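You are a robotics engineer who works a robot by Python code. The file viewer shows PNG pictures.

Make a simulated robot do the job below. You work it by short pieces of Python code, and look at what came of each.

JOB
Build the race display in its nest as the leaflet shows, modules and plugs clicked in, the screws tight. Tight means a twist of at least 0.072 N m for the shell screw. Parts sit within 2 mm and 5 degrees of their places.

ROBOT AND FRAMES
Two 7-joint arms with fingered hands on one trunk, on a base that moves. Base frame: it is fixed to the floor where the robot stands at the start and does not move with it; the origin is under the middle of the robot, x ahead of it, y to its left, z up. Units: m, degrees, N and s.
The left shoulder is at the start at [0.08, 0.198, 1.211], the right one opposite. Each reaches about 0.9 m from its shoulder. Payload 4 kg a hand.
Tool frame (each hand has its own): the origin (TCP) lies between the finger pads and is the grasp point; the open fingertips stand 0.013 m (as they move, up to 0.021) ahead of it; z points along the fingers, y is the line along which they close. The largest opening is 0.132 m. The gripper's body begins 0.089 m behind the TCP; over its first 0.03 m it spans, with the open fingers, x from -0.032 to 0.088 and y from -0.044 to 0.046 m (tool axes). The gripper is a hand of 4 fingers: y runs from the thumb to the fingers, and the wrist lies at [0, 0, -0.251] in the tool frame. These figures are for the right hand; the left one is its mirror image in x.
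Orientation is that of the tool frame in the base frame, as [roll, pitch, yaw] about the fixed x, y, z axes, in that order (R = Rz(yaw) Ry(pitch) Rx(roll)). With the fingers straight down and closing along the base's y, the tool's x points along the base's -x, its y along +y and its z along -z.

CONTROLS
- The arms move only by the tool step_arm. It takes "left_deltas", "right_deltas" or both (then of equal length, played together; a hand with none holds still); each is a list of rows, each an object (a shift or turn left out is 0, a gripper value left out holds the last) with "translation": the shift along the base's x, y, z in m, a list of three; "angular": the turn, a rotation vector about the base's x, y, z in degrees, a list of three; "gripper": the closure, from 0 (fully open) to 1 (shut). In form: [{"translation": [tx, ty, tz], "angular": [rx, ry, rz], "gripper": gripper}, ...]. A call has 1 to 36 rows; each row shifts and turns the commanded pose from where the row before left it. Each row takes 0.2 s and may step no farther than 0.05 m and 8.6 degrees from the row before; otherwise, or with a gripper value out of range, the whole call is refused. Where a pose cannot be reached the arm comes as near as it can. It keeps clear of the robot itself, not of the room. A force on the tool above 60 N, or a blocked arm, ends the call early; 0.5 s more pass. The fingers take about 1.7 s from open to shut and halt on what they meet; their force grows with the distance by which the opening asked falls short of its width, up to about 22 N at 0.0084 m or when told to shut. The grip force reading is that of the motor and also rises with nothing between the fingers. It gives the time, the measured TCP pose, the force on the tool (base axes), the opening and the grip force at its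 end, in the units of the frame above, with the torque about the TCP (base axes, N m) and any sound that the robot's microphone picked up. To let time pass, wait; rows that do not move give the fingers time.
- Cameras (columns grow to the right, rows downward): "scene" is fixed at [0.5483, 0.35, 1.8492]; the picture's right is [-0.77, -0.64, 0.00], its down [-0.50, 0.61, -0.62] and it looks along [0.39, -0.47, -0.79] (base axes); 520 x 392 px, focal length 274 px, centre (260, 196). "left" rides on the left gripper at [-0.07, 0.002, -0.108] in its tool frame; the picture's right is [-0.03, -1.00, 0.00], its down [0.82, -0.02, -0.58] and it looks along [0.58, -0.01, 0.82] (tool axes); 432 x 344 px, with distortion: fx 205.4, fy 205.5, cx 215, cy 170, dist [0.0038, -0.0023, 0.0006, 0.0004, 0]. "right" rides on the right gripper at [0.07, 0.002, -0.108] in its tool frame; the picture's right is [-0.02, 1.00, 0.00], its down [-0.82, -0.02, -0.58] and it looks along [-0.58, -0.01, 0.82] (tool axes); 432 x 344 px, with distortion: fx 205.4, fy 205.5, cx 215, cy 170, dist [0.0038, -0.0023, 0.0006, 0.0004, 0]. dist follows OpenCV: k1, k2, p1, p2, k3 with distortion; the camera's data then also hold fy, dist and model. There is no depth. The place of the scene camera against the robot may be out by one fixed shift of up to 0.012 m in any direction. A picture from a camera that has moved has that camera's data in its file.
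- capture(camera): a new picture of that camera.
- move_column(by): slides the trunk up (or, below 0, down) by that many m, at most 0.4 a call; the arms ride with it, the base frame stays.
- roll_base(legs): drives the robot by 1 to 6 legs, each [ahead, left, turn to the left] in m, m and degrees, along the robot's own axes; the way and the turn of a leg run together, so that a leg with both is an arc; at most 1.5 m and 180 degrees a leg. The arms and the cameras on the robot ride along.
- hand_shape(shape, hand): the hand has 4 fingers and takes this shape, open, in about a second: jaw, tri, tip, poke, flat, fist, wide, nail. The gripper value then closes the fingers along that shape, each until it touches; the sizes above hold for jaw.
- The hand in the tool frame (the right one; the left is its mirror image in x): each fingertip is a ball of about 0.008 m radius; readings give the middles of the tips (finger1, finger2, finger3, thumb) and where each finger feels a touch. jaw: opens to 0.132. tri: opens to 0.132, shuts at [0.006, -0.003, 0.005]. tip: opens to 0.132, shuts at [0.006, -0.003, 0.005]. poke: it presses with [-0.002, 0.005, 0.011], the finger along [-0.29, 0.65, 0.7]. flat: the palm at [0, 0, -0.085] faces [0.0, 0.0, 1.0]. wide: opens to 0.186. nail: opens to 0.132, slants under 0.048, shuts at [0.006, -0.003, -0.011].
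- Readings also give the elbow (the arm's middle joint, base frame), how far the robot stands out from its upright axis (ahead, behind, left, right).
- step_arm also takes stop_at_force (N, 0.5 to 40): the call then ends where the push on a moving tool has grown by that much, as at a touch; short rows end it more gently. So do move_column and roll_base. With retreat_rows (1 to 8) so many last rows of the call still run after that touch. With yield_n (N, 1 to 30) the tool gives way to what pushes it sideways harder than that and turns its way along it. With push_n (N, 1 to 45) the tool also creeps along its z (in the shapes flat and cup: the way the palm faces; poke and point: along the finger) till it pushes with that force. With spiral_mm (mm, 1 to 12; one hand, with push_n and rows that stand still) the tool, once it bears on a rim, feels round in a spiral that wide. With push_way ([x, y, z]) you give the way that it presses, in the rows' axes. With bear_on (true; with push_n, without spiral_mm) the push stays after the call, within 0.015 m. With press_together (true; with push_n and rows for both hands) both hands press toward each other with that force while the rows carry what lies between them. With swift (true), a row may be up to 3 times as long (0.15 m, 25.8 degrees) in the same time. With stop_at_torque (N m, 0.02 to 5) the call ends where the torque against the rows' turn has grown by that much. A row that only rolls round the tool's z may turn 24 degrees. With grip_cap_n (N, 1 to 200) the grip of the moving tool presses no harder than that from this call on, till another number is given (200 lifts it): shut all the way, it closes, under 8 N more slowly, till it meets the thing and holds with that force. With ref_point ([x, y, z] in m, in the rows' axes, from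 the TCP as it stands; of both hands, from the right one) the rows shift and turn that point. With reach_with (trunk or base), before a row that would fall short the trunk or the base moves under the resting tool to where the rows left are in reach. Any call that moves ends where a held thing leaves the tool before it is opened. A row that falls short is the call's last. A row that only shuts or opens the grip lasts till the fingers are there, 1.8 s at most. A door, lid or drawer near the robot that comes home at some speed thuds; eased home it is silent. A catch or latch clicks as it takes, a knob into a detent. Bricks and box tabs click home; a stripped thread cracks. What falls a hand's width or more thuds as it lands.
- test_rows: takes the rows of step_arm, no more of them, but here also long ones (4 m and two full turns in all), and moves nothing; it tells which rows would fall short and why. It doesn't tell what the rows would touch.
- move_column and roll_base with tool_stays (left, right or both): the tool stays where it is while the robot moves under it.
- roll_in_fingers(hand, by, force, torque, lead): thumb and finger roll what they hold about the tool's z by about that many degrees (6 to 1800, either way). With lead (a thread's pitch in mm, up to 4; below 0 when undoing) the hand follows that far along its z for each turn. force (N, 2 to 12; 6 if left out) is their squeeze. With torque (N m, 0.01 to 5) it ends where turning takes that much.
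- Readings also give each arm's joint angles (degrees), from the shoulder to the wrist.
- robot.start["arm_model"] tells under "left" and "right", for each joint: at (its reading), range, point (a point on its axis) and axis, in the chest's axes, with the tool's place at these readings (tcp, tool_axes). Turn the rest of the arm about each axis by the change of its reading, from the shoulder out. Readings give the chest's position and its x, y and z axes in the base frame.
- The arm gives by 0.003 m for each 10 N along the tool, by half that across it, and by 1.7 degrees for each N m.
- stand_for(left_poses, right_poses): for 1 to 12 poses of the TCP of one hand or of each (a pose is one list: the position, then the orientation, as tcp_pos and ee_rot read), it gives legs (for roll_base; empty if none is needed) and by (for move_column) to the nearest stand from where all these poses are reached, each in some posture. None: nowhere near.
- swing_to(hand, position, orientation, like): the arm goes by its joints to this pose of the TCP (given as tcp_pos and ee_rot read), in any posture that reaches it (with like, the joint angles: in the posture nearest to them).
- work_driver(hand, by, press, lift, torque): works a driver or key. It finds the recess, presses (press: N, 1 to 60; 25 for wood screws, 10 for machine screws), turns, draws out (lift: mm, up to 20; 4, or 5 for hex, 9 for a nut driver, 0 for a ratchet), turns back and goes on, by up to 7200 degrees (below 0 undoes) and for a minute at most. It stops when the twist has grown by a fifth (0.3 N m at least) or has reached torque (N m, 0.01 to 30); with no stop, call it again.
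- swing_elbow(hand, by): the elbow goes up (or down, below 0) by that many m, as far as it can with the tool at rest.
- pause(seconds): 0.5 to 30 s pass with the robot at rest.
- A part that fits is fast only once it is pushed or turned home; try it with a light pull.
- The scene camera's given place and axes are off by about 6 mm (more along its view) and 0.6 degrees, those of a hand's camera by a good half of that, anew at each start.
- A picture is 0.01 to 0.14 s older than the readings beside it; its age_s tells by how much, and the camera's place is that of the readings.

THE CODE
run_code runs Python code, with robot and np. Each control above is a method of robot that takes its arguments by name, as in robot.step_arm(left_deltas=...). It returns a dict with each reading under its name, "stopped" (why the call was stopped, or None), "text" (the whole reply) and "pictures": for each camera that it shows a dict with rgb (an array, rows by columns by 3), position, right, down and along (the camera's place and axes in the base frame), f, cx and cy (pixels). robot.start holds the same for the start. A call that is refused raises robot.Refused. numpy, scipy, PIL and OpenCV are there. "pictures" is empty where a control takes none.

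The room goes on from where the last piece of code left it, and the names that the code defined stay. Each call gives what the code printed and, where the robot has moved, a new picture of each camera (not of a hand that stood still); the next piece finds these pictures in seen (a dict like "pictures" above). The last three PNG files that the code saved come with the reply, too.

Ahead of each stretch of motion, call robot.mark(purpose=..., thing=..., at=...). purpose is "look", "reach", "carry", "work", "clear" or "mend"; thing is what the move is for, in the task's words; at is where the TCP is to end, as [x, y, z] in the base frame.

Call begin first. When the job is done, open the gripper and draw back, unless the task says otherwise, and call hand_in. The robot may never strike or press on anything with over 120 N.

Request:
begin()

```text
The code runs in /workdir/runs/start0.
time: 0.0
left_tcp_pos: [0.5543, 0.187, 0.987]
left_ee_rot: [180.0, -0.1, 179.9]
left_contact_force: [0.4, 0.4, -0.7]
left_wrist_torque: [0.01, -0.01, -0.01]
left_opening: 0.1318
left_grip_force: 0.0
left_shape: jaw
left_fingertips: [[-0.0179, 0.074, 0.0052], [0.0183, 0.0741, 0.0048], [0.0185, -0.0741, 0.0052], [-0.0176, -0.0735, 0.005]]
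left_joint angles: [-1.3, 11.6, 94.7, 11.7, 106.3, 163.4, -162.5]
left_elbow: [0.2681, 0.1922, 1.1289]
right_tcp_pos: [0.5804, -0.2615, 0.986]
right_ee_rot: [180.0, 0.0, -180.0]
right_contact_force: [0.6, -0.1, 0.2]
right_wrist_torque: [-0.02, -0.01, -0.03]
right_opening: 0.132
right_grip_force: 0.2
right_shape: jaw
right_fingertips: [[0.0183, 0.0748, 0.0048], [-0.0176, 0.0737, 0.005], [-0.0175, -0.0742, 0.0051], [0.0178, -0.0737, 0.0046]]
right_joint angles: [7.2, 20.9, 85.2, 10.5, 69.0, -158.3, -28.3]
right_elbow: [0.2897, -0.2242, 1.1319]
trunk travel left (down, up): [-0.62, 0.22]
robot x, y, heading: [-0.0, -0.0005, -0.1]
stands out: [0.649, 0.275, 0.275, 0.344]
chest position: [0.0039, 0.0006, 1.2102]
chest axes: [[1.0, 0.0, -0.0029], [0.0, 1.0, 0.0002], [0.0029, -0.0002, 1.0]]
at 0 s; pictures: scene, right, left
```

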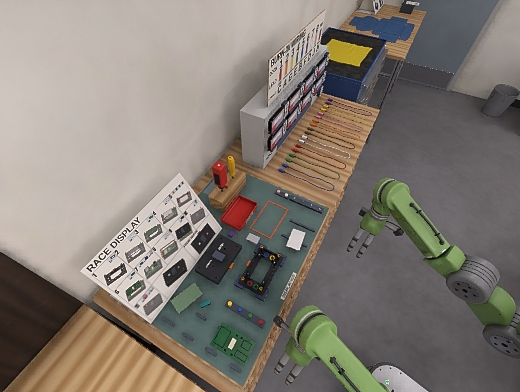

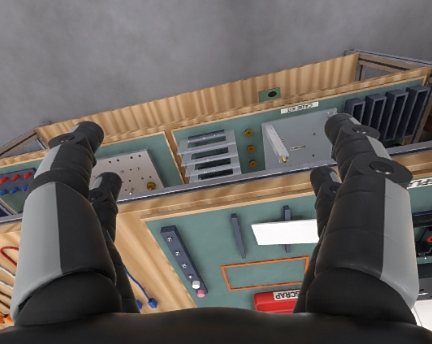

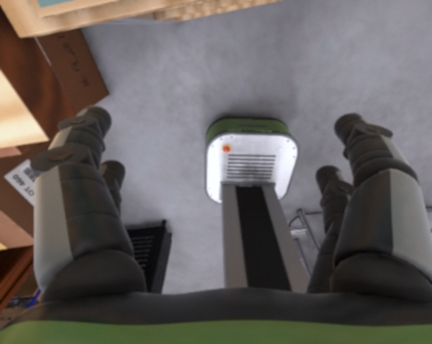

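```python
import numpy as np, cv2, os, json
from PIL import Image
print(os.getcwd())
print({k:(v if k not in('pictures','text') else '...') for k,v in robot.start.items()})
for k,p in robot.start['pictures'].items():
    print(k,{a:b for a,b in p.items() if a!='rgb'})
def crop(p,box,s,name):
    im=Image.fromarray(p['rgb'] if isinstance(p,dict) else p).crop(box)
    im=im.resize((int(im.width*s),int(im.height*s)),Image.LANCZOS); im.save(name)
sc=robot.start['pictures']['scene']
crop(sc,(70,140,340,392),4.5,'a.png')
print([m for m in dir(robot) if not m.startswith('_')])
```

```text
/workdir/runs/start0
{'stopped': None, 'text': '...', 'time': 0.0, 'left_tcp_pos': [0.5543, 0.187, 0.987], 'left_ee_rot': [180.0, -0.1, 179.9], 'left_contact_force': [0.4, 0.4, -0.7], 'left_wrist_torque': [0.01, -0.01, -0.01], 'left_opening': 0.1318, 'left_grip_force': 0.0, 'left_shape': 'jaw', 'left_fingertips': [[-0.0179, 0.074, 0.0052], [0.0183, 0.0741, 0.0048], [0.0185, -0.0741, 0.0052], [-0.0176, -0.0735, 0.005]], 'left_joint angles': [-1.3, 11.6, 94.7, 11.7, 106.3, 163.4, -162.5], 'left_elbow': [0.2681, 0.1922, 1.1289], 'right_tcp_pos': [0.5804, -0.2615, 0.986], 'right_ee_rot': [180.0, 0.0, -180.0], 'right_contact_force': [0.6, -0.1, 0.2], 'right_wrist_torque': [-0.02, -0.01, -0.03], 'right_opening': 0.132, 'right_grip_force': 0.2, 'right_shape': 'jaw', 'right_fingertips': [[0.0183, 0.0748, 0.0048], [-0.0176, 0.0737, 0.005], [-0.0175, -0.0742, 0.0051], [0.0178, -0.0737, 0.0046]], 'right_joint angles': [7.2, 20.9, 85.2, 10.5, 69.0, -158.3, -28.3], 'right_elbow': [0.2897, -0.2242, 1.1319], 'trunk travel left (down, up)': [-0.62, 0.22], 'robot x, y, heading': [-0.0, -0.0005, -0.1], 'stands out': [0.649, 0.275, 0.275, 0.344], 'chest position': [0.0039, 0.0006, 1.2102], 'chest axes': [[1.0,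 0.0, -0.0029], [0.0, 1.0, 0.0002], [0.0029, -0.0002, 1.0]], 'pictures': '...', 'arm_model': {'left': {'at': [-1.26, 11.64, 94.73, 11.67, 106.28, 163.38, -162.45], 'range': [[-107.0, 107.0], [-66.0, 124.0], [-26.0, 95.0], [2.0, 147.0], [-164.0, 164.0], [-164.0, 164.0], [-172.0, 172.0]], 'point': [[0.0761, 0.1978, 0.1004], [0.0764, 0.1978, 0.0003], [0.1108, 0.197, -0.1641], [0.2615, 0.1937, -0.0817], [0.3646, 0.1914, -0.0673], [0.5474, 0.1874, 0.0308], [0.5477, 0.1874, -0.0392]], 'axis': [[-0.0029, 0.0002, 1.0], [-0.022, -0.9998, 0.0002], [-0.022, -0.9998, 0.0002], [-0.022, -0.9998, 0.0002], [-0.881, 0.0193, -0.4727], [-0.8281, 0.2611, 0.496], [-0.0049, 0.0003, 1.0]], 'slides': [False, False, False, False, False, False, False], 'tcp': [0.5486, 0.1874, -0.2206], 'tool_axes': [[-1.0, 0.0, -0.0049], [0.0, 1.0, -0.0002], [0.0049, -0.0003, -1.0]]}, 'right': {'at': [7.25, 20.92, 85.24, 10.5, 69.01, -158.3, -28.26], 'range': [[-107.0, 107.0], [-66.0, 124.0], [-26.0, 95.0], [2.0, 147.0], [-164.0, 164.0], [-164.0, 164.0], [-172.0, 172.0]], 'point': [[0.0761, -0.1972, 0.1005], [0.0764, -0.1973, 0.0004], [0.1364, -0.2049, -0.1563], [0.2862, -0.2239, -0.0745], [0.3888, -0.237, -0.0626], [0.5724, -0.2603, 0.0311], [0.5728, -0.2604, -0.0389]], 'axis': [[0.0029, -0.0002, -1.0], [-0.1262, -0.992, -0.0002], [-0.1262, -0.992, -0.0002], [-0.1262, -0.992, -0.0002], [0.8852, -0.1126, 0.4514], [0.7656, -0.41, -0.4957], [0.0054, -0.0008, -1.0]], 'slides': [False, False, False, False, False, False, False], 'tcp': [0.5738, -0.2606, -0.2202], 'tool_axes': [[-1.0, -0.0005, -0.0054], [-0.0005, 1.0, -0.0008], [0.0054, -0.0008, -1.0]]}}}
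scene {'position': array([0.5483, 0.35  , 1.8492]), 'right': array([-0.7695, -0.6386,  0.    ]), 'down': array([-0.5029,  0.606 , -0.6163]), 'along': array([ 0.3936, -0.4743, -0.7875]), 'f': 274.5, 'cx': 260.0, 'cy': 196.0, 'age_s': 0.066}
right {'position': array([ 0.5106, -0.2605,  1.0955]), 'right': array([ 0.0236,  0.9997, -0.0013]), 'down': array([ 0.8163, -0.0185,  0.5772]), 'along': array([ 0.577 , -0.0147, -0.8166]), 'f': 205.4, 'cx': 215.0, 'cy': 170.0, 'fy': 205.5, 'dist': array([ 0.0038, -0.0023,  0.0006,  0.0004,  0.    ]), 'model': 'radial', 'age_s': 0.029}
left {'position': array([0.624 , 0.1881, 1.0941]), 'right': array([ 2.620e-02, -9.997e-01, -2.000e-04]), 'down': array([-0.8154, -0.0214,  0.5786]), 'along': array([-0.5783, -0.015 , -0.8157]), 'f': 205.4, 'cx': 215.0, 'cy': 170.0, 'fy': 205.5, 'dist': array([ 0.0038, -0.0023,  0.0006,  0.0004,  0.    ]), 'model': 'radial', 'age_s': 0.023}
['Refused', 'start']
at 0 s; pictures: a.png
```

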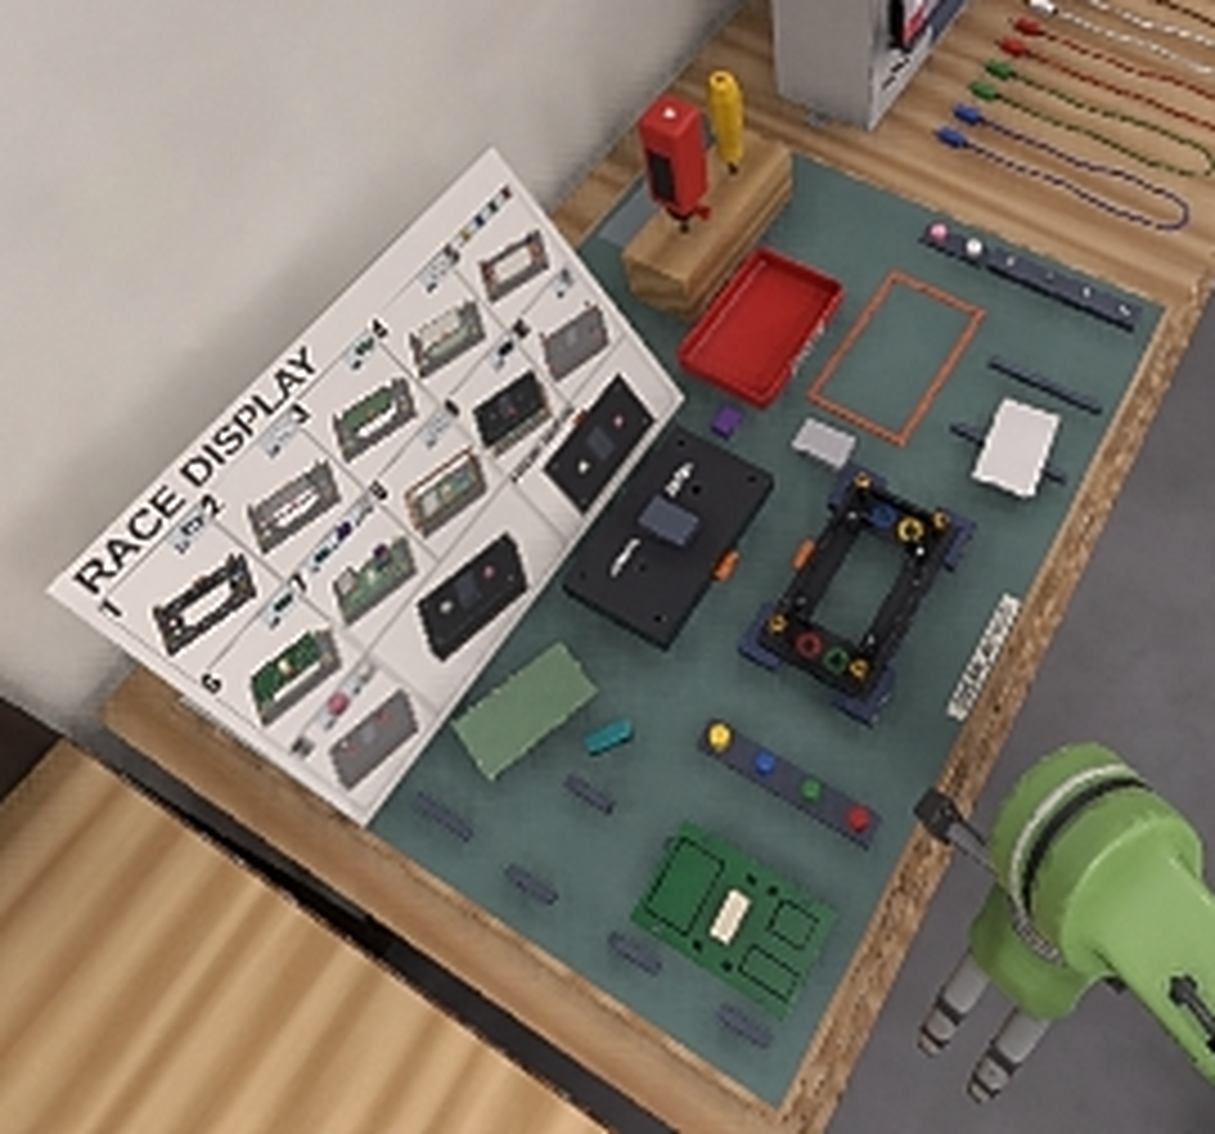

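```python
from scipy.spatial.transform import Rotation as Rot
def cap(cam,n=1):
    ps=[robot.capture(camera=cam) for _ in range(n)]
    ps=[p['pictures'][cam] for p in ps]
    p=dict(ps[-1]); p['rgbf']=np.mean([q['rgb'].astype(np.float32) for q in ps],0); p['rgb']=np.clip(p['rgbf']+.5,0,255).astype(np.uint8)
    p['all']=[q['rgb'] for q in ps]
    return p
def Kd(p):
    return np.array([[p['f'],0,p['cx']],[0,p.get('fy',p['f']),p['cy']],[0,0,1.]]), np.array(p.get('dist',np.zeros(5)),float)
def Rc(p):
    R=np.array([p['right'],p['down'],p['along']],float)
    u,s,vt=np.linalg.svd(R); return u@vt
def ray(p,uv):
    K,d=Kd(p); n=cv2.undistortPoints(np.array(uv,float).reshape(-1,1,2),K,d).reshape(-1,2)
    r=np.c_[n,np.ones(len(n))]@Rc(p); return r/np.linalg.norm(r,axis=1,keepdims=True)
def onz(p,uv,z):
    r=ray(p,uv); t=(z-p['position'][2])/r[:,2]; return np.squeeze(p['position']+r*t[:,None])
def proj(p,X):
    K,d=Kd(p); Xc=(np.array(X,float).reshape(-1,3)-p['position'])@Rc(p).T
    uv,_=cv2.projectPoints(Xc.reshape(-1,1,3),np.zeros(3),np.zeros(3),K,d); return np.squeeze(uv.reshape(-1,2))
def tri(obs):
    A=np.zeros((3,3));b=np.zeros(3)
    for p,uv in obs:
        r=ray(p,uv)[0];M=np.eye(3)-np.outer(r,r);A+=M;b+=M@p['position']
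    X=np.linalg.solve(A,b); return X,[np.round(proj(p,X)-uv,2) for p,uv in obs]
np.set_printoptions(precision=4,suppress=True,linewidth=160)
S0=cap('scene',10); R0=cap('right',6)
print(np.std(np.array(S0['all']).astype(float),0).mean())
crop(S0,(70,160,240,330),7,'a.png')
crop(R0,(0,0,432,344),3,'b.png')
crop(S0,(0,0,520,392),2.5,'c.png')
```

```text
0.7062395115902185
at 0 s; pictures: a.png, b.png, c.png
```

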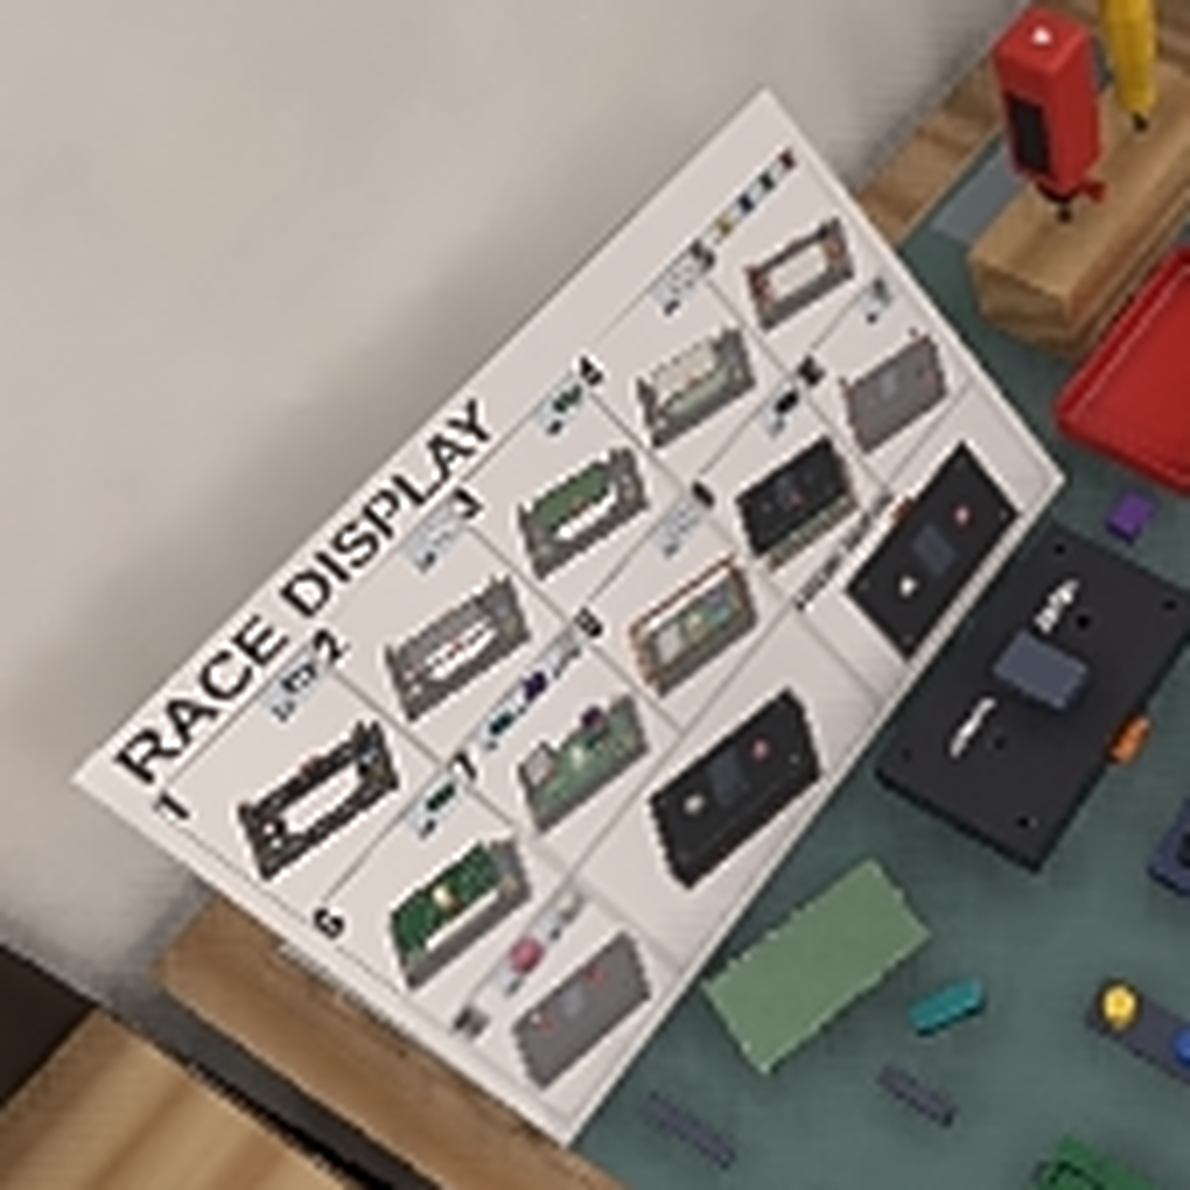

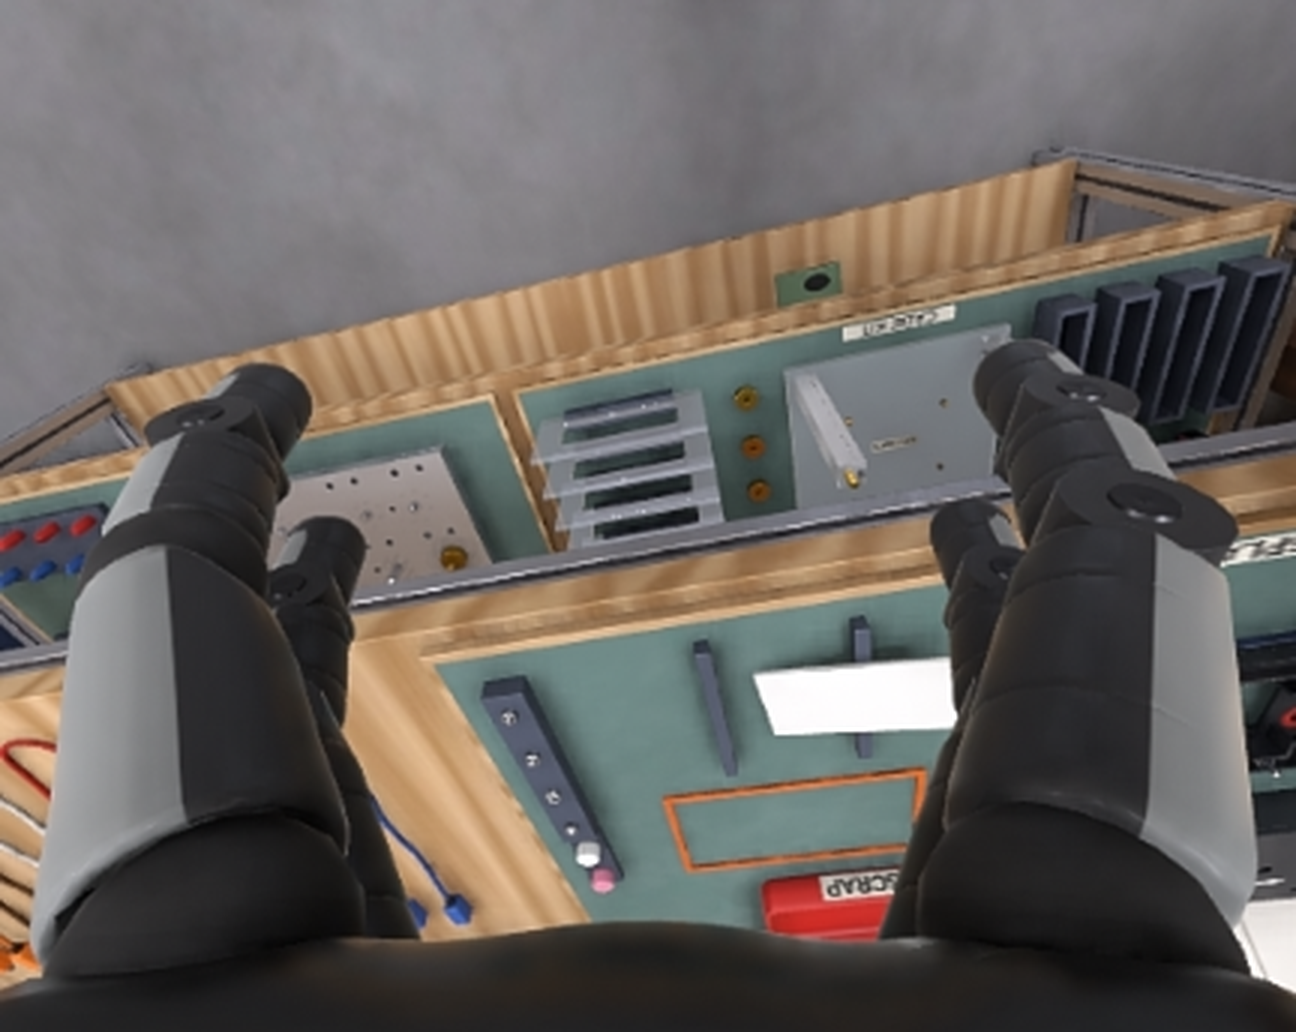

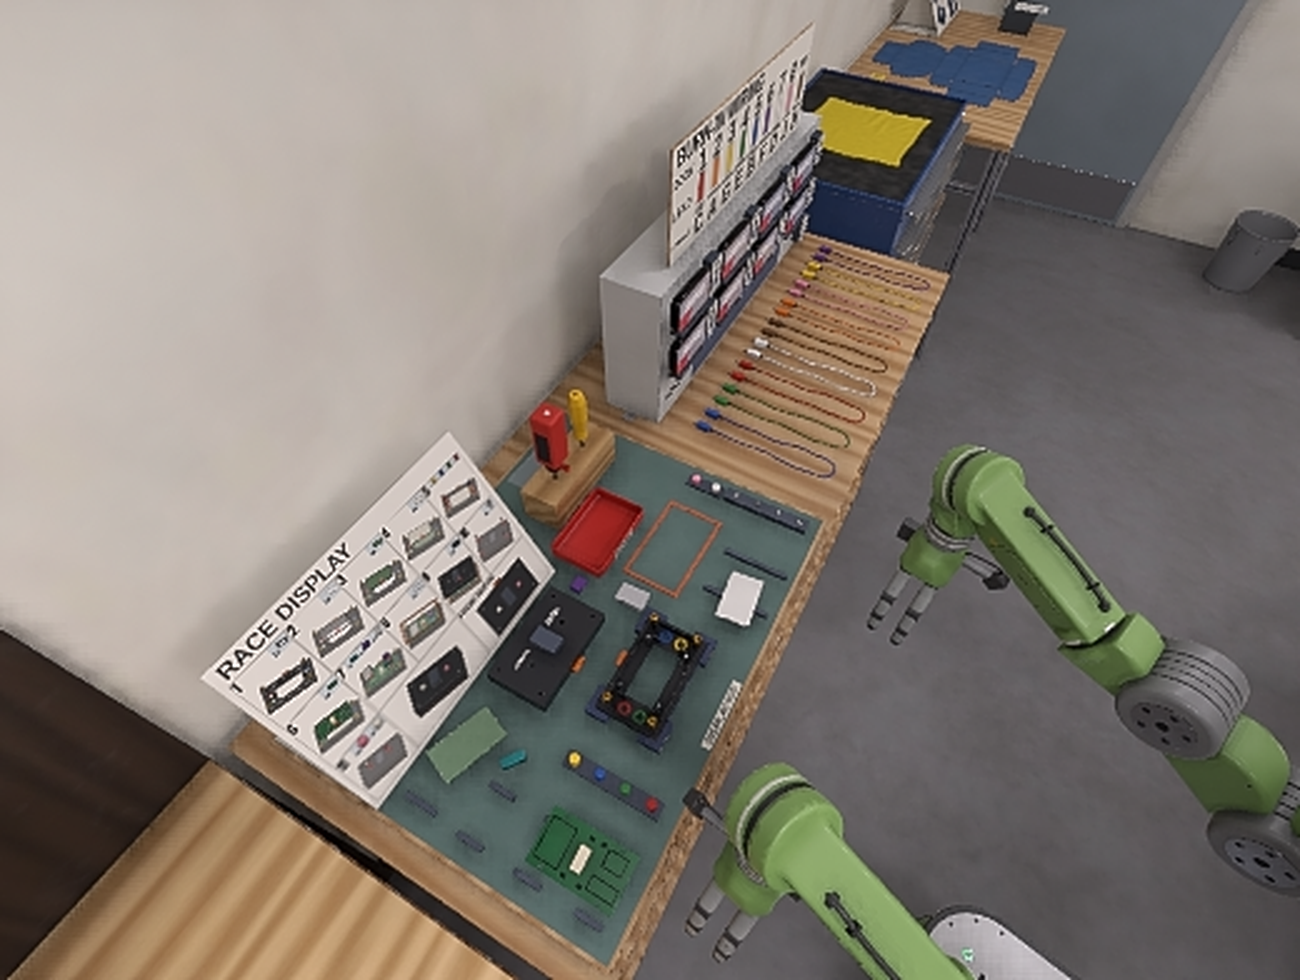

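```python
def u(x,y,box,s): return np.array([box[0]+(x+.5)/s-.5, box[1]+(y+.5)/s-.5])
sA=lambda x,y:u(x,y,(70,140),4.5); rB=lambda x,y:u(x,y,(0,0),3)
for a,b in [((983,313),(665,800)),((893,272),(690,870)),((902,445),(925,770)),((1165,307),(438,662)),((938,232),(602,881)),((975,246),(588,853)),((1125,311),(509,717)),((1062,408),(755,672)),((1008,398),(775,735))]:
    print(tri([(S0,sA(*a)),(R0,rB(*b))]))
```

```text
(array([ 0.8944, -0.2575,  0.8769]), [array([ 0.  , -0.01]), array([ 0.02, -0.02])])
(array([ 0.9919, -0.2403,  0.8762]), [array([-0.05,  0.19]), array([-0.28,  0.31])])
(array([ 0.8659, -0.096 ,  0.8752]), [array([-0.01, -0.14]), array([ 0.18, -0.24])])
(array([ 0.7639, -0.3781,  0.8733]), [array([-0.01,  0.04]), array([-0.1 ,  0.07])])
(array([ 0.9848, -0.3038,  0.8857]), [array([ 0.  , -0.01]), array([ 0.01, -0.01])])
(array([ 0.9449, -0.3116,  0.886 ]), [array([-0.07,  0.21]), array([-0.38,  0.36])])
(array([ 0.7877, -0.3393,  0.8898]), [array([ 0.1 , -0.31]), array([ 0.73, -0.58])])
(array([ 0.7729, -0.2119,  0.8797]), [array([0.04, 1.08]), array([-1.71,  2.15])])
(array([ 0.8201, -0.1937,  0.8807]), [array([ 0.01, -0.22]), array([ 0.33, -0.4 ])])
at 0 s; pictures: none, as the robot has not moved
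```

```python
def ortho(p,xr,yr,z,res=0.0005,name=None,grid=0.05,interp=cv2.INTER_CUBIC,gain=1.0,gamma=1.0):
    # picture up = +x, picture left = +y
    xs=np.arange(xr[1],xr[0],-res); ys=np.arange(yr[1],yr[0],-res)
    X,Y=np.meshgrid(xs,ys,indexing='ij'); P=np.c_[X.ravel(),Y.ravel(),np.full(X.size,z)]
    uv=proj(p,P).reshape(X.shape+(2,)).astype(np.float32)
    src=p.get('rgbf',p['rgb']).astype(np.float32)
    im=cv2.remap(src,uv[...,0],uv[...,1],interp)
    im=(np.clip(im*gain/255,0,1)**gamma*255).astype(np.uint8).copy()
    if grid:
        for x in np.arange(np.ceil(xr[0]/grid)*grid,xr[1],grid):
            r=int(round((xr[1]-x)/res)); cv2.line(im,(0,r),(12,r),(255,255,0),1); cv2.putText(im,'%.3f'%x,(14,r+4),0,0.4,(255,255,0),1)
            for y in np.arange(np.ceil(yr[0]/grid)*grid,yr[1],grid):
                c=int(round((yr[1]-y)/res)); cv2.drawMarker(im,(c,r),(255,255,0),cv2.MARKER_CROSS,5,1)
        for y in np.arange(np.ceil(yr[0]/grid)*grid,yr[1],grid):
            c=int(round((yr[1]-y)/res)); cv2.line(im,(c,0),(c,12),(255,255,0),1); cv2.putText(im,'%.3f'%y,(c-20,24),0,0.4,(255,255,0),1)
    if name: Image.fromarray(im).save(name)
    return im
_=ortho(S0,(0.6,1.4),(-0.45,0.6),0.876,0.0007,'a.png')
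print(onz(S0,[sA(1165,307),sA(783,1108),sA(935,838),sA(368,830),sA(683,398)],0.874))
```

```text
[[ 0.7638 -0.3778  0.874 ]
 [ 0.622   0.3363  0.874 ]
 [ 0.645   0.1438  0.874 ]
 [ 0.9687  0.4054  0.874 ]
 [ 1.0511 -0.0059  0.874 ]]
at 0 s; pictures: a.png
```

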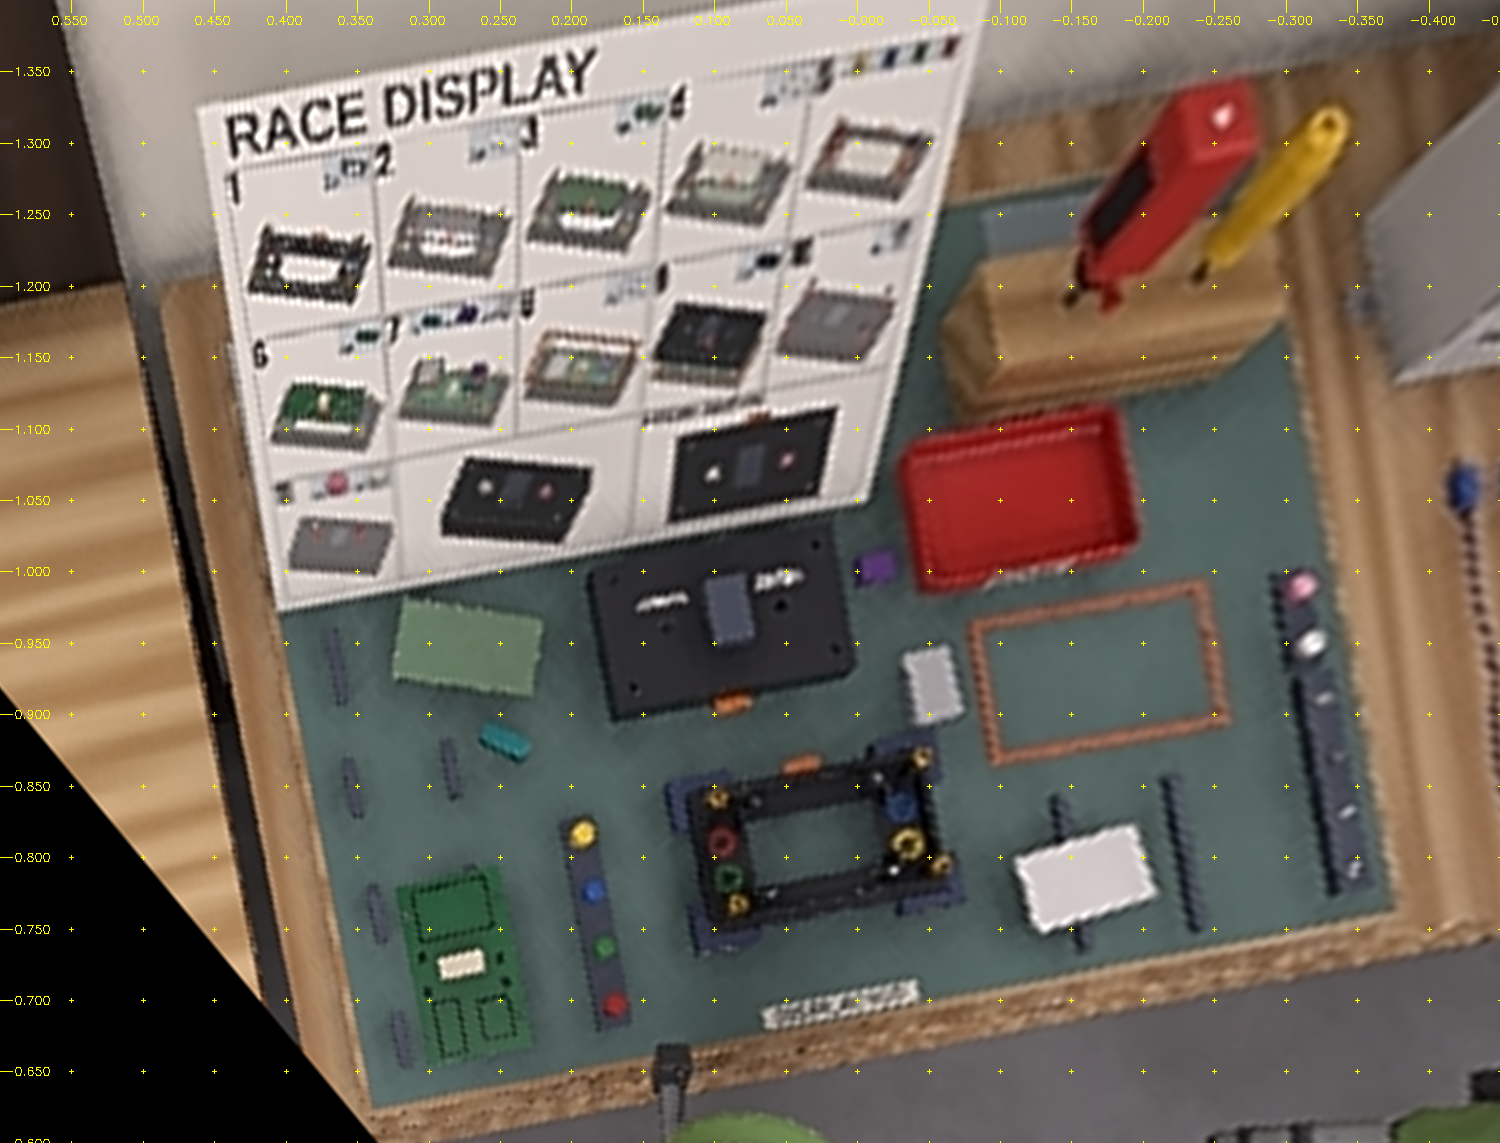

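```python
from scipy.optimize import least_squares
AM=robot.start['arm_model']
def fk_chest(h,q):
    m=AM[h]; R=np.eye(3); t=np.zeros(3); pts=[]
    for i in range(7):
        a=np.array(m['axis'][i]);a/=np.linalg.norm(a);p=np.array(m['point'][i])
        pts.append(R@p+t)
        Ri=Rot.from_rotvec(a*np.radians(q[i]-m['at'][i])).as_matrix()
        t=R@(p-Ri@p)+t; R=R@Ri
    return R@np.array(m['tcp'])+t, R@np.array(m['tool_axes']).T, np.array(pts)
for h in('left','right'):
    p,R,pts=fk_chest(h,AM[h]['at']); print(p,np.linalg.norm(np.diff(pts,axis=0),axis=1))
    ax=np.array(AM[h]['axis']);print(np.degrees(np.arccos(ax[4]@ax[5])),np.degrees(np.arccos(ax[5]@ax[6])))
    print(fk_chest(h,np.zeros(7)))
# leaflet
sL=lambda x,y:u(x,y,(70,160),7)
uvs=np.array([sL(568,1148),sL(1065,482),sL(765,85),sL(68,778)])
def lf(x):
    c=x[:3]; yaw,tilt,w,hh=x[3:]
    e=np.array([np.sin(yaw),-np.cos(yaw),0]); n=np.array([np.cos(yaw)*np.cos(tilt),np.sin(yaw)*np.cos(tilt),np.sin(tilt)])
    return np.array([c,c+e*w,c+e*w+n*hh,c+n*hh])
r=least_squares(lambda x:np.r_[(proj(S0,lf(x))-uvs).ravel(),(x[2]-0.878)*1000],[0.97,0.4,0.878,0.2,0.7,0.42,0.3])
print(r.x,np.degrees(r.x[3:5]),r.fun); print(lf(r.x))
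L0=cap('left',4)
print(onz(L0,[(215,120),(252,115),(290,122),(205,170),(298,170)],0.2))
print(onz(L0,[(215,135),(252,132),(290,135),(205,170),(298,170)],0.3))
print(onz(R0,[rB(108,383),rB(1078,160),rB(1035,158)],0.2),onz(R0,[rB(515,388),rB(1290,205)],0.55))
crop(L0,(0,0,432,344),2.5,'a.png')
```

```text
[ 0.5486  0.1874 -0.2206] [0.1001 0.168  0.1718 0.1041 0.2075 0.07  ]
59.99099330294643 59.99100058114821
(array([ 0.0792,  0.1974, -0.8922]), array([[ 0.0002,  1.    ,  0.003 ],
       [ 1.    , -0.0002, -0.0003],
       [-0.0003,  0.0031, -1.    ]]), array([[ 0.0761,  0.1978,  0.1004],
       [ 0.0764,  0.1978,  0.0003],
       [ 0.0769,  0.1977, -0.1677],
       [ 0.1135,  0.1977, -0.3355],
       [ 0.0777,  0.1976, -0.4333],
       [ 0.0784,  0.1976, -0.6408],
       [ 0.0786,  0.1975, -0.7108]]))
[ 0.5738 -0.2606 -0.2202] [0.1001 0.168  0.1717 0.1041 0.2074 0.07  ]
59.99231594194024 59.98926570739608
(array([ 0.079 , -0.1974, -0.8919]), array([[ 0.    ,  1.    ,  0.0032],
       [ 1.    , -0.    , -0.0001],
       [-0.0001,  0.0032, -1.    ]]), array([[ 0.0761, -0.1972,  0.1005],
       [ 0.0764, -0.1973,  0.0004],
       [ 0.077 , -0.1973, -0.1676],
       [ 0.1135, -0.1973, -0.3354],
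       [ 0.0777, -0.1973, -0.4331],
       [ 0.0783, -0.1973, -0.6406],
       [ 0.0785, -0.1973, -0.7106]]))
[0.97   0.4055 0.878  0.1853 1.0661 0.4166 0.3017] [10.6187 61.0847] [ 0.0499 -0.061  -0.0093  0.0011  0.0365  0.0286 -0.0627  0.0272  0.    ]
[[ 0.97    0.4055  0.878 ]
 [ 1.0467 -0.004   0.878 ]
 [ 1.1901  0.0229  1.1421]
 [ 1.1134  0.4324  1.1421]]
[[ 0.2689  0.179   0.2   ]
 [ 0.2966  0.0137  0.2   ]
 [ 0.2682 -0.1642  0.2   ]
 [-0.0113  0.225   0.2   ]
 [ 0.0018 -0.2706  0.2   ]]
[[ 0.2423  0.1783  0.3   ]
 [ 0.2601  0.0237  0.3   ]
 [ 0.2506 -0.1385  0.3   ]
 [ 0.0597  0.2209  0.3   ]
 [ 0.0714 -0.2193  0.3   ]]
[[ 0.8807 -1.1062  0.2   ]
 [ 0.6114  0.2829  0.2   ]
 [ 0.6079  0.2278  0.2   ]] [[ 0.7502 -0.3914  0.55  ]
 [ 0.6075  0.2519  0.55  ]]
at 0 s; pictures: a.png
```

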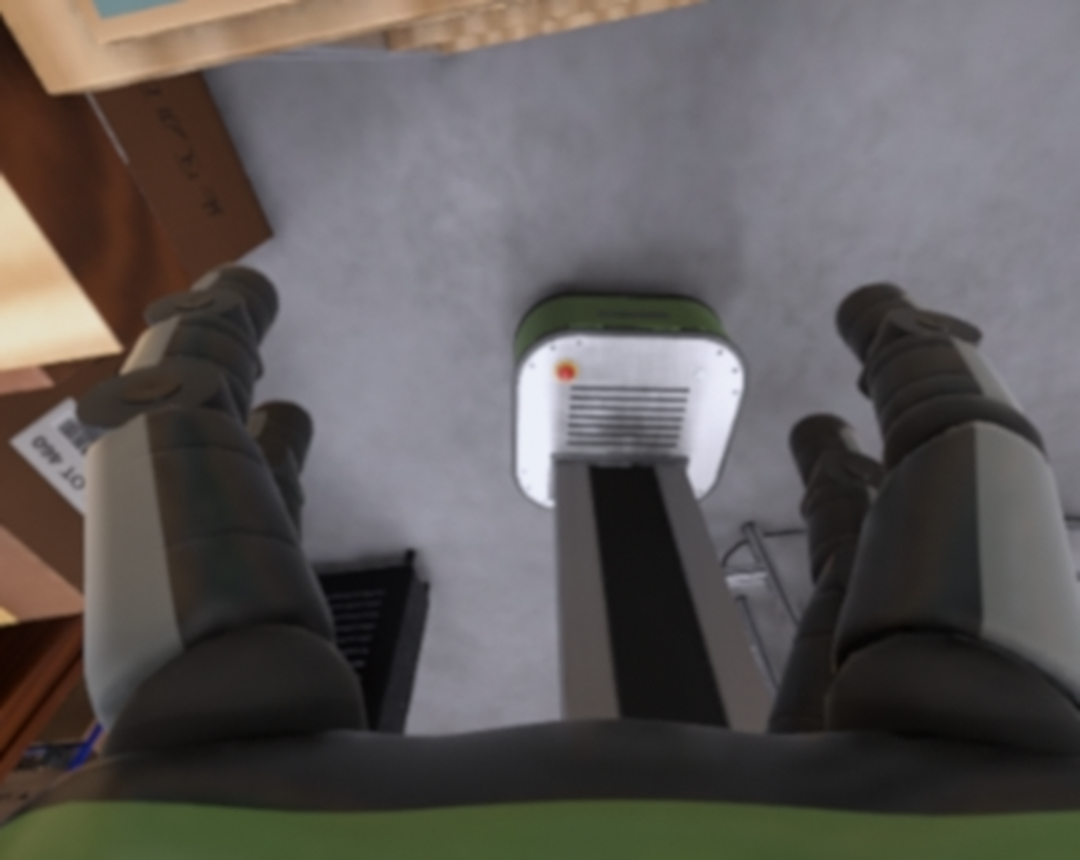

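```python
LF=lf(r.x).copy()
def rect(p,c0,ex,ey,w,h,res,name=None,interp=cv2.INTER_CUBIC):
    a=np.arange(w[0],w[1],res); b=np.arange(h[1],h[0],-res)
    A,B=np.meshgrid(a,b); P=c0+A.reshape(-1,1)*ex+B.reshape(-1,1)*ey
    uv=proj(p,P).reshape(A.shape+(2,)).astype(np.float32)
    im=cv2.remap(p.get('rgbf',p['rgb']).astype(np.float32),uv[...,0],uv[...,1],interp)
    im=np.clip(im,0,255).astype(np.uint8)
    if name: Image.fromarray(im).save(name)
    return im
lex=(LF[1]-LF[0]);lex/=np.linalg.norm(lex); ley=LF[3]-LF[0]; ley/=np.linalg.norm(ley)
rect(S0,LF[0],lex,ley,(-0.01,0.43),(-0.01,0.31),0.0003,'a.png')
BETA=11.1; Rb=Rot.from_euler('z',BETA,degrees=True).as_matrix(); OB=np.array([0.81,0.03,0])
toB=lambda X:(np.array(X)-OB)@Rb
frB=lambda X:np.array(X)@Rb.T+OB
lB=lambda x,y:u(x,y,(0,0),2.5)
print('edge',toB(onz(L0,[lB(47,95),lB(250,50),lB(100,18)],0.872)))
print('edge R',toB(onz(R0,[rB(352,610),rB(352,640),rB(700,545),rB(700,575),rB(438,662)],0.872)))
for z in (0.1,0.15,0.2,0.25): print(z,toB(onz(R0,[rB(108,383),rB(1078,160)],z)).ravel(),toB(onz(L0,[lB(450,57),lB(700,2)],z)).ravel())
for z in (0.92,0.93,0.94,0.95): print(z,toB(onz(S0,[sA(684,228),sA(733,170),sA(625,250),sA(668,285)],z)).ravel())
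for z in (1.05,1.08,1.1): print(z,toB(onz(S0,[sA(669,113),sA(724,78)],z)).ravel())
print(toB(onz(S0,[sA(632,292),sA(680,320)],0.874)))
crop(S0,(195,145,255,215),14,'b.png')
```

```text
edge [[-0.1319  0.3691  0.872 ]
 [-0.132   0.2897  0.872 ]
 [-0.1152  0.3357  0.872 ]]
edge R [[-0.1679 -0.4188  0.872 ]
 [-0.1481 -0.4292  0.872 ]
 [-0.1714 -0.2416  0.872 ]
 [-0.1533 -0.2446  0.872 ]
 [-0.1226 -0.3923  0.872 ]]
0.1 [-0.127  -1.2292  0.1    -0.1234  0.3438  0.1   ] [-0.1233  0.3272  0.1    -0.1211 -0.0593  0.1   ]
0.15 [-0.1382 -1.1789  0.15   -0.1348  0.3151  0.15  ] [-0.1248  0.3203  0.15   -0.1226 -0.0468  0.15  ]
0.2 [-0.1494 -1.1286  0.2    -0.1462  0.2864  0.2   ] [-0.1262  0.3135  0.2    -0.1242 -0.0342  0.2   ]
0.25 [-0.1605 -1.0782  0.25   -0.1575  0.2577  0.25  ] [-0.1277  0.3066  0.25   -0.1257 -0.0216  0.25  ]
0.92 [ 0.3153 -0.2218  0.92    0.3137 -0.3086  0.92    0.3498 -0.172   0.92    0.2902 -0.1569  0.92  ]
0.93 [ 0.3098 -0.2155  0.93    0.3083 -0.3014  0.93    0.344  -0.1662  0.93    0.285  -0.1513  0.93  ]
0.94 [ 0.3043 -0.2092  0.94    0.3028 -0.2941  0.94    0.3381 -0.1604  0.94    0.2798 -0.1457  0.94  ]
0.95 [ 0.2988 -0.2028  0.95    0.2973 -0.2869  0.95    0.3322 -0.1547  0.95    0.2746 -0.1401  0.95  ]
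1.05 [ 0.33   -0.2454  1.05    0.3106 -0.3073  1.05  ]
1.08 [ 0.3102 -0.2225  1.08    0.2916 -0.2821  1.08  ]
1.1 [ 0.2971 -0.2072  1.1     0.279  -0.2653  1.1   ]
[[ 0.3404 -0.1588  0.874 ]
 [ 0.2806 -0.1533  0.874 ]]
at 0 s; pictures: a.png, b.png
```

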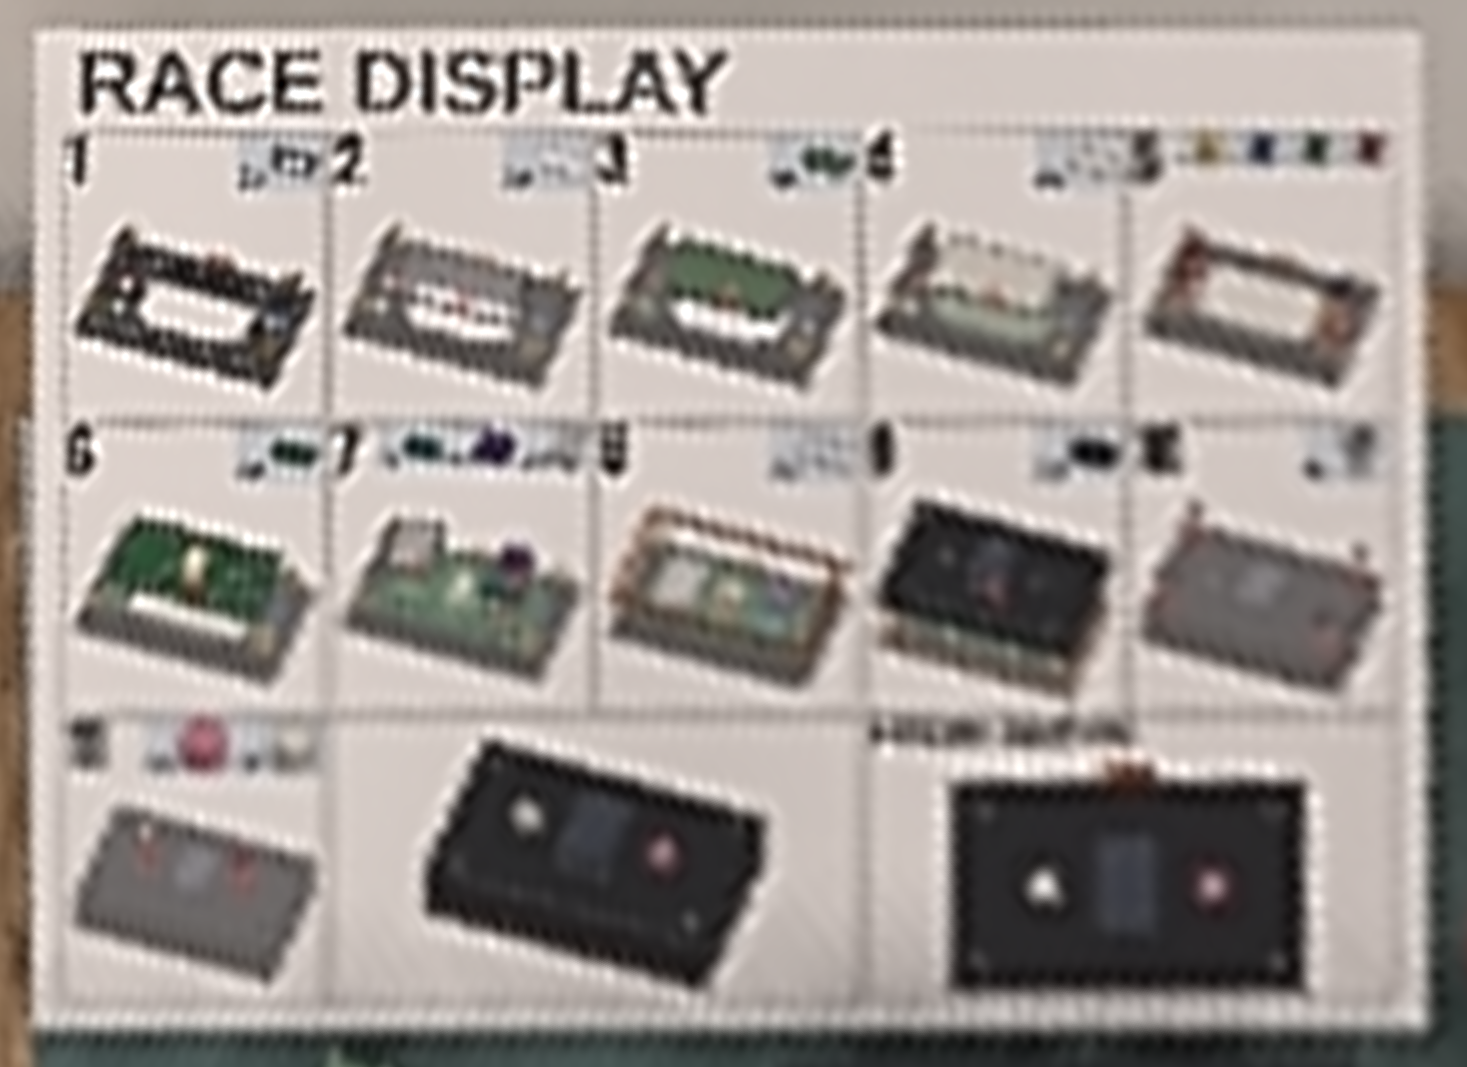

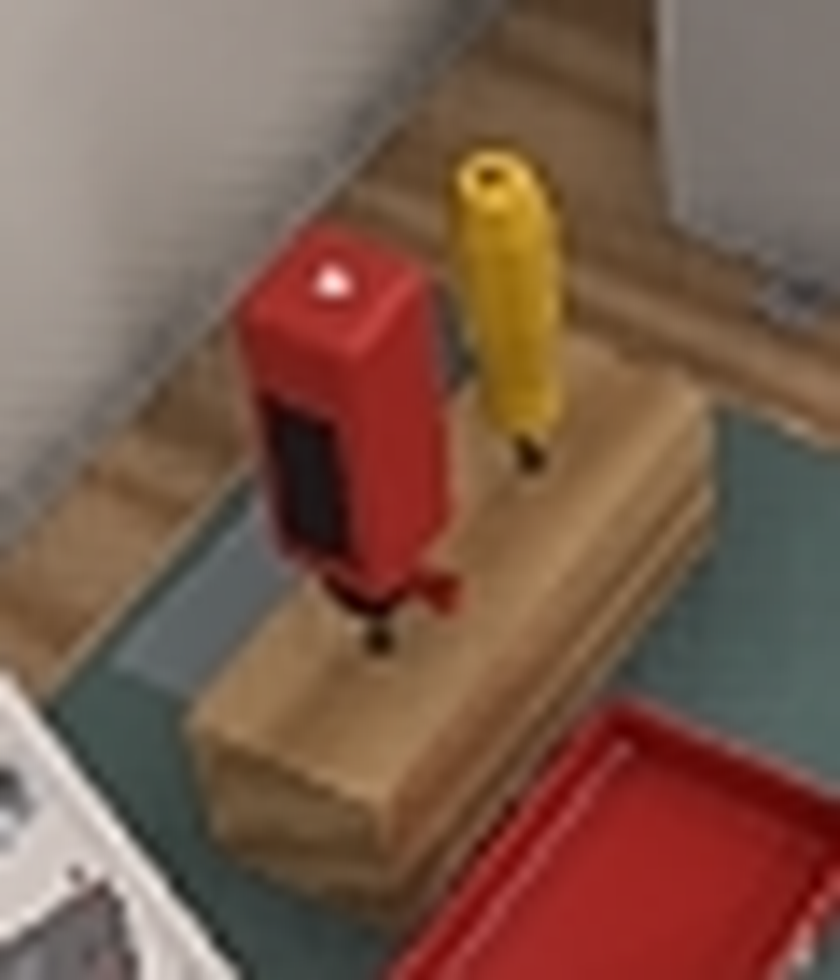

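```python
def Rdown(yaw_b):  # yaw_b: extra turn about vertical, relative to the bench; 0 = tool x toward the robot
    return Rot.from_euler('xyz',[180,0,180+BETA+yaw_b],degrees=True).as_matrix()
def ik(h,p,R,q0,w=0.0):
    rg=np.array(AM[h]['range']); mid=rg.mean(1); half=(rg[:,1]-rg[:,0])/2
    def f(q):
        pp,RR,_=fk_chest(h,q)
        return np.r_[(pp-p)*1000,Rot.from_matrix(RR@R.T).as_rotvec()*300,0.5*((q-mid)/half)**3]
    r=least_squares(f,np.clip(q0,rg[:,0]+.1,rg[:,1]-.1),bounds=(rg[:,0],rg[:,1]),max_nfev=60)
    return r.x,np.linalg.norm(r.fun[:6]),np.min(np.minimum(r.x-rg[:,0],rg[:,1]-r.x))
import time
t0=time.time()
for H in (1.21,1.28,1.35,1.42):
  for (uu,vv,zz) in [(0,0,0.89),(0,0,1.0),(0,0,1.1),(0.16,0.03,0.9),(-0.07,-0.36,0.89)]:
    out=[]
    for yw in (-90,0,90):
        p=np.array([uu+0.46,vv+0.03,zz-H]); R=Rb.T@Rdown(yw)
        q0=np.array(AM['right']['at']); q0[6]-=yw
        q,e,m=ik('right',p,R,q0); out.append((round(e,1),round(m)))
        if yw==0: qq=q
    print(H,(uu,vv,zz),out,np.round(qq))
print(time.time()-t0)
```

```text
1.21 (0, 0, 0.89) [(np.float64(0.0), 9), (np.float64(0.0), 9), (np.float64(0.0), 8)] [ -31.   -6.   83.   38.   67. -155.    7.]
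1.21 (0, 0, 1.0) [(np.float64(27.1), 0), (np.float64(27.1), 0), (np.float64(27.2), 0)] [ -31.   12.   95.   11.   74. -164.   15.]
1.21 (0, 0, 1.1) [(np.float64(67.6), 0), (np.float64(67.6), 0), (np.float64(67.6), 0)] [ -31.   26.   95.    2.   74. -164.   15.]
1.21 (0.16, 0.03, 0.9) [(np.float64(0.0), 27), (np.float64(0.0), 27), (np.float64(0.0), 28)] [ -25.   49.   29.   29.   51. -135.  -14.]
1.21 (-0.07, -0.36, 0.89) [(np.float64(10.1), 0), (np.float64(10.1), 0), (np.float64(10.1), 0)] [  23.  -39.   95.   63.   74. -164.  -39.]
1.28 (0, 0, 0.89) [(np.float64(0.0), 21), (np.float64(0.0), 21), (np.float64(0.0), 22)] [ -31.   -8.   74.   43.   54. -139.   -6.]
1.28 (0, 0, 1.0) [(np.float64(0.0), 1), (np.float64(0.0), 0), (np.float64(0.0), 0)] [ -31.   -4.   90.   31.   74. -164.   15.]
1.28 (0, 0, 1.1) [(np.float64(36.8), 0), (np.float64(36.8), 0), (np.float64(36.9), 0)] [ -31.   21.   95.    2.   74. -164.   15.]
1.28 (0.16, 0.03, 0.9) [(np.float64(0.0), 32), (np.float64(0.0), 32), (np.float64(0.0), 34)] [ -25.   49.   17.   34.   44. -124.  -21.]
1.28 (-0.07, -0.36, 0.89) [(np.float64(0.0), 12), (np.float64(0.0), 12), (np.float64(0.0), 9)] [  23.  -35.   79.   70.   64. -152.  -49.]
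1.35 (0, 0, 0.89) [(np.float64(0.0), 29), (np.float64(0.0), 29), (np.float64(0.0), 30)] [ -31.   -8.   66.   42.   43. -124.  -16.]
1.35 (0, 0, 1.0) [(np.float64(0.0), 16), (np.float64(0.0), 15), (np.float64(0.0), 15)] [ -31.   -7.   79.   41.   61. -149.    1.]
1.35 (0, 0, 1.1) [(np.float64(7.3), 0), (np.float64(7.3), 0), (np.float64(7.4), 0)] [ -31.    0.   95.   23.   74. -164.   15.]
1.35 (0.16, 0.03, 0.9) [(np.float64(0.0), 29), (np.float64(0.0), 29), (np.float64(0.0), 29)] [ -25.   54.    3.   32.   35. -108.  -30.]
1.35 (-0.07, -0.36, 0.89) [(np.float64(0.0), 27), (np.float64(0.0), 27), (np.float64(0.0), 23)] [  23.  -32.   68.   71.   50. -134.  -63.]
1.42 (0, 0, 0.89) [(np.float64(0.0), 38), (np.float64(0.0), 38), (np.float64(0.0), 41)] [ -31.   -4.   55.   40.   36. -110.  -24.]
1.42 (0, 0, 1.0) [(np.float64(0.0), 24), (np.float64(0.0), 25), (np.float64(0.0), 25)] [ -31.   -8.   70.   43.   49. -133.  -11.]
1.42 (0, 0, 1.1) [(np.float64(0.0), 9), (np.float64(0.0), 9), (np.float64(0.0), 8)] [ -31.   -6.   83.   38.   67. -155.    7.]
1.42 (0.16, 0.03, 0.9) [(np.float64(9.5), 14), (np.float64(9.5), 14), (np.float64(9.4), 14)] [-25.  66. -12.  19.  25. -85. -40.]
1.42 (-0.07, -0.36, 0.89) [(np.float64(0.0), 36), (np.float64(0.0), 37), (np.float64(0.0), 15)] [  23.  -29.   58.   67.   40. -118.  -73.]
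4.949359893798828
at 0 s; pictures: none, as the robot has not moved
```

```python
ST={'r':robot.start}
def upd(r,show=True):
    ST['r']=r
    if r.get('stopped'): print('STOPPED:',r['stopped'])
    return r
def pose(h,r=None):
    r=r or ST['r']
    return np.array(r[h+'_tcp_pos'],float),Rot.from_euler('xyz',r[h+'_ee_rot'],degrees=True).as_matrix()
robot.mark(purpose='reach',thing='race display bench',at=[0.98,-0.22,1.116])
r=upd(robot.move_column(by=0.13))
r=upd(robot.roll_base(legs=[[0.356,-0.120,11.2]]))
print(r['text'])
print(toB([*r['robot x, y, heading'][:2],0]))
```

```text
time: 5.5
left_tcp_pos: [0.8821, 0.2076, 1.1159]
left_ee_rot: [180.0, -0.3, -168.9]
left_contact_force: [0.0, -0.7, -0.1]
left_wrist_torque: [0.0, 0.01, 0.0]
left_opening: 0.1318
left_grip_force: 0.0
left_shape: jaw
left_fingertips: [[-0.0179, 0.074, 0.0052], [0.0183, 0.0741, 0.0048], [0.0185, -0.0741, 0.0052], [-0.0176, -0.0735, 0.005]]
left_joint angles: [-1.3, 12.5, 95.7, 9.5, 106.9, 162.7, -161.8]
left_elbow: [0.5916, 0.1588, 1.2635]
right_tcp_pos: [0.9921, -0.2258, 1.1153]
right_ee_rot: [-180.0, -0.1, -168.9]
right_contact_force: [-0.3, -0.2, -0.1]
right_wrist_torque: [0.0, -0.03, -0.02]
right_opening: 0.132
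right_grip_force: 0.0
right_shape: jaw
right_fingertips: [[0.0183, 0.0748, 0.0048], [-0.0176, 0.0737, 0.005], [-0.0175, -0.0742, 0.0051], [0.0178, -0.0737, 0.0046]]
right_joint angles: [7.2, 21.8, 86.1, 8.6, 68.6, -157.8, -28.7]
right_elbow: [0.6997, -0.2454, 1.2674]
trunk travel left (down, up): [-0.745, 0.095]
robot x, y, heading: [0.3724, -0.083, 11.0]
stands out: [0.651, 0.275, 0.275, 0.344]
chest position: [0.3766, -0.0808, 1.3354]
chest axes: [[0.9814, 0.1918, -0.0039], [-0.1918, 0.9814, 0.0004], [0.0039, 0.0004, 1.0]]
[-0.4512 -0.0266  0.    ]
at 6 s; pictures: scene, right, left
```

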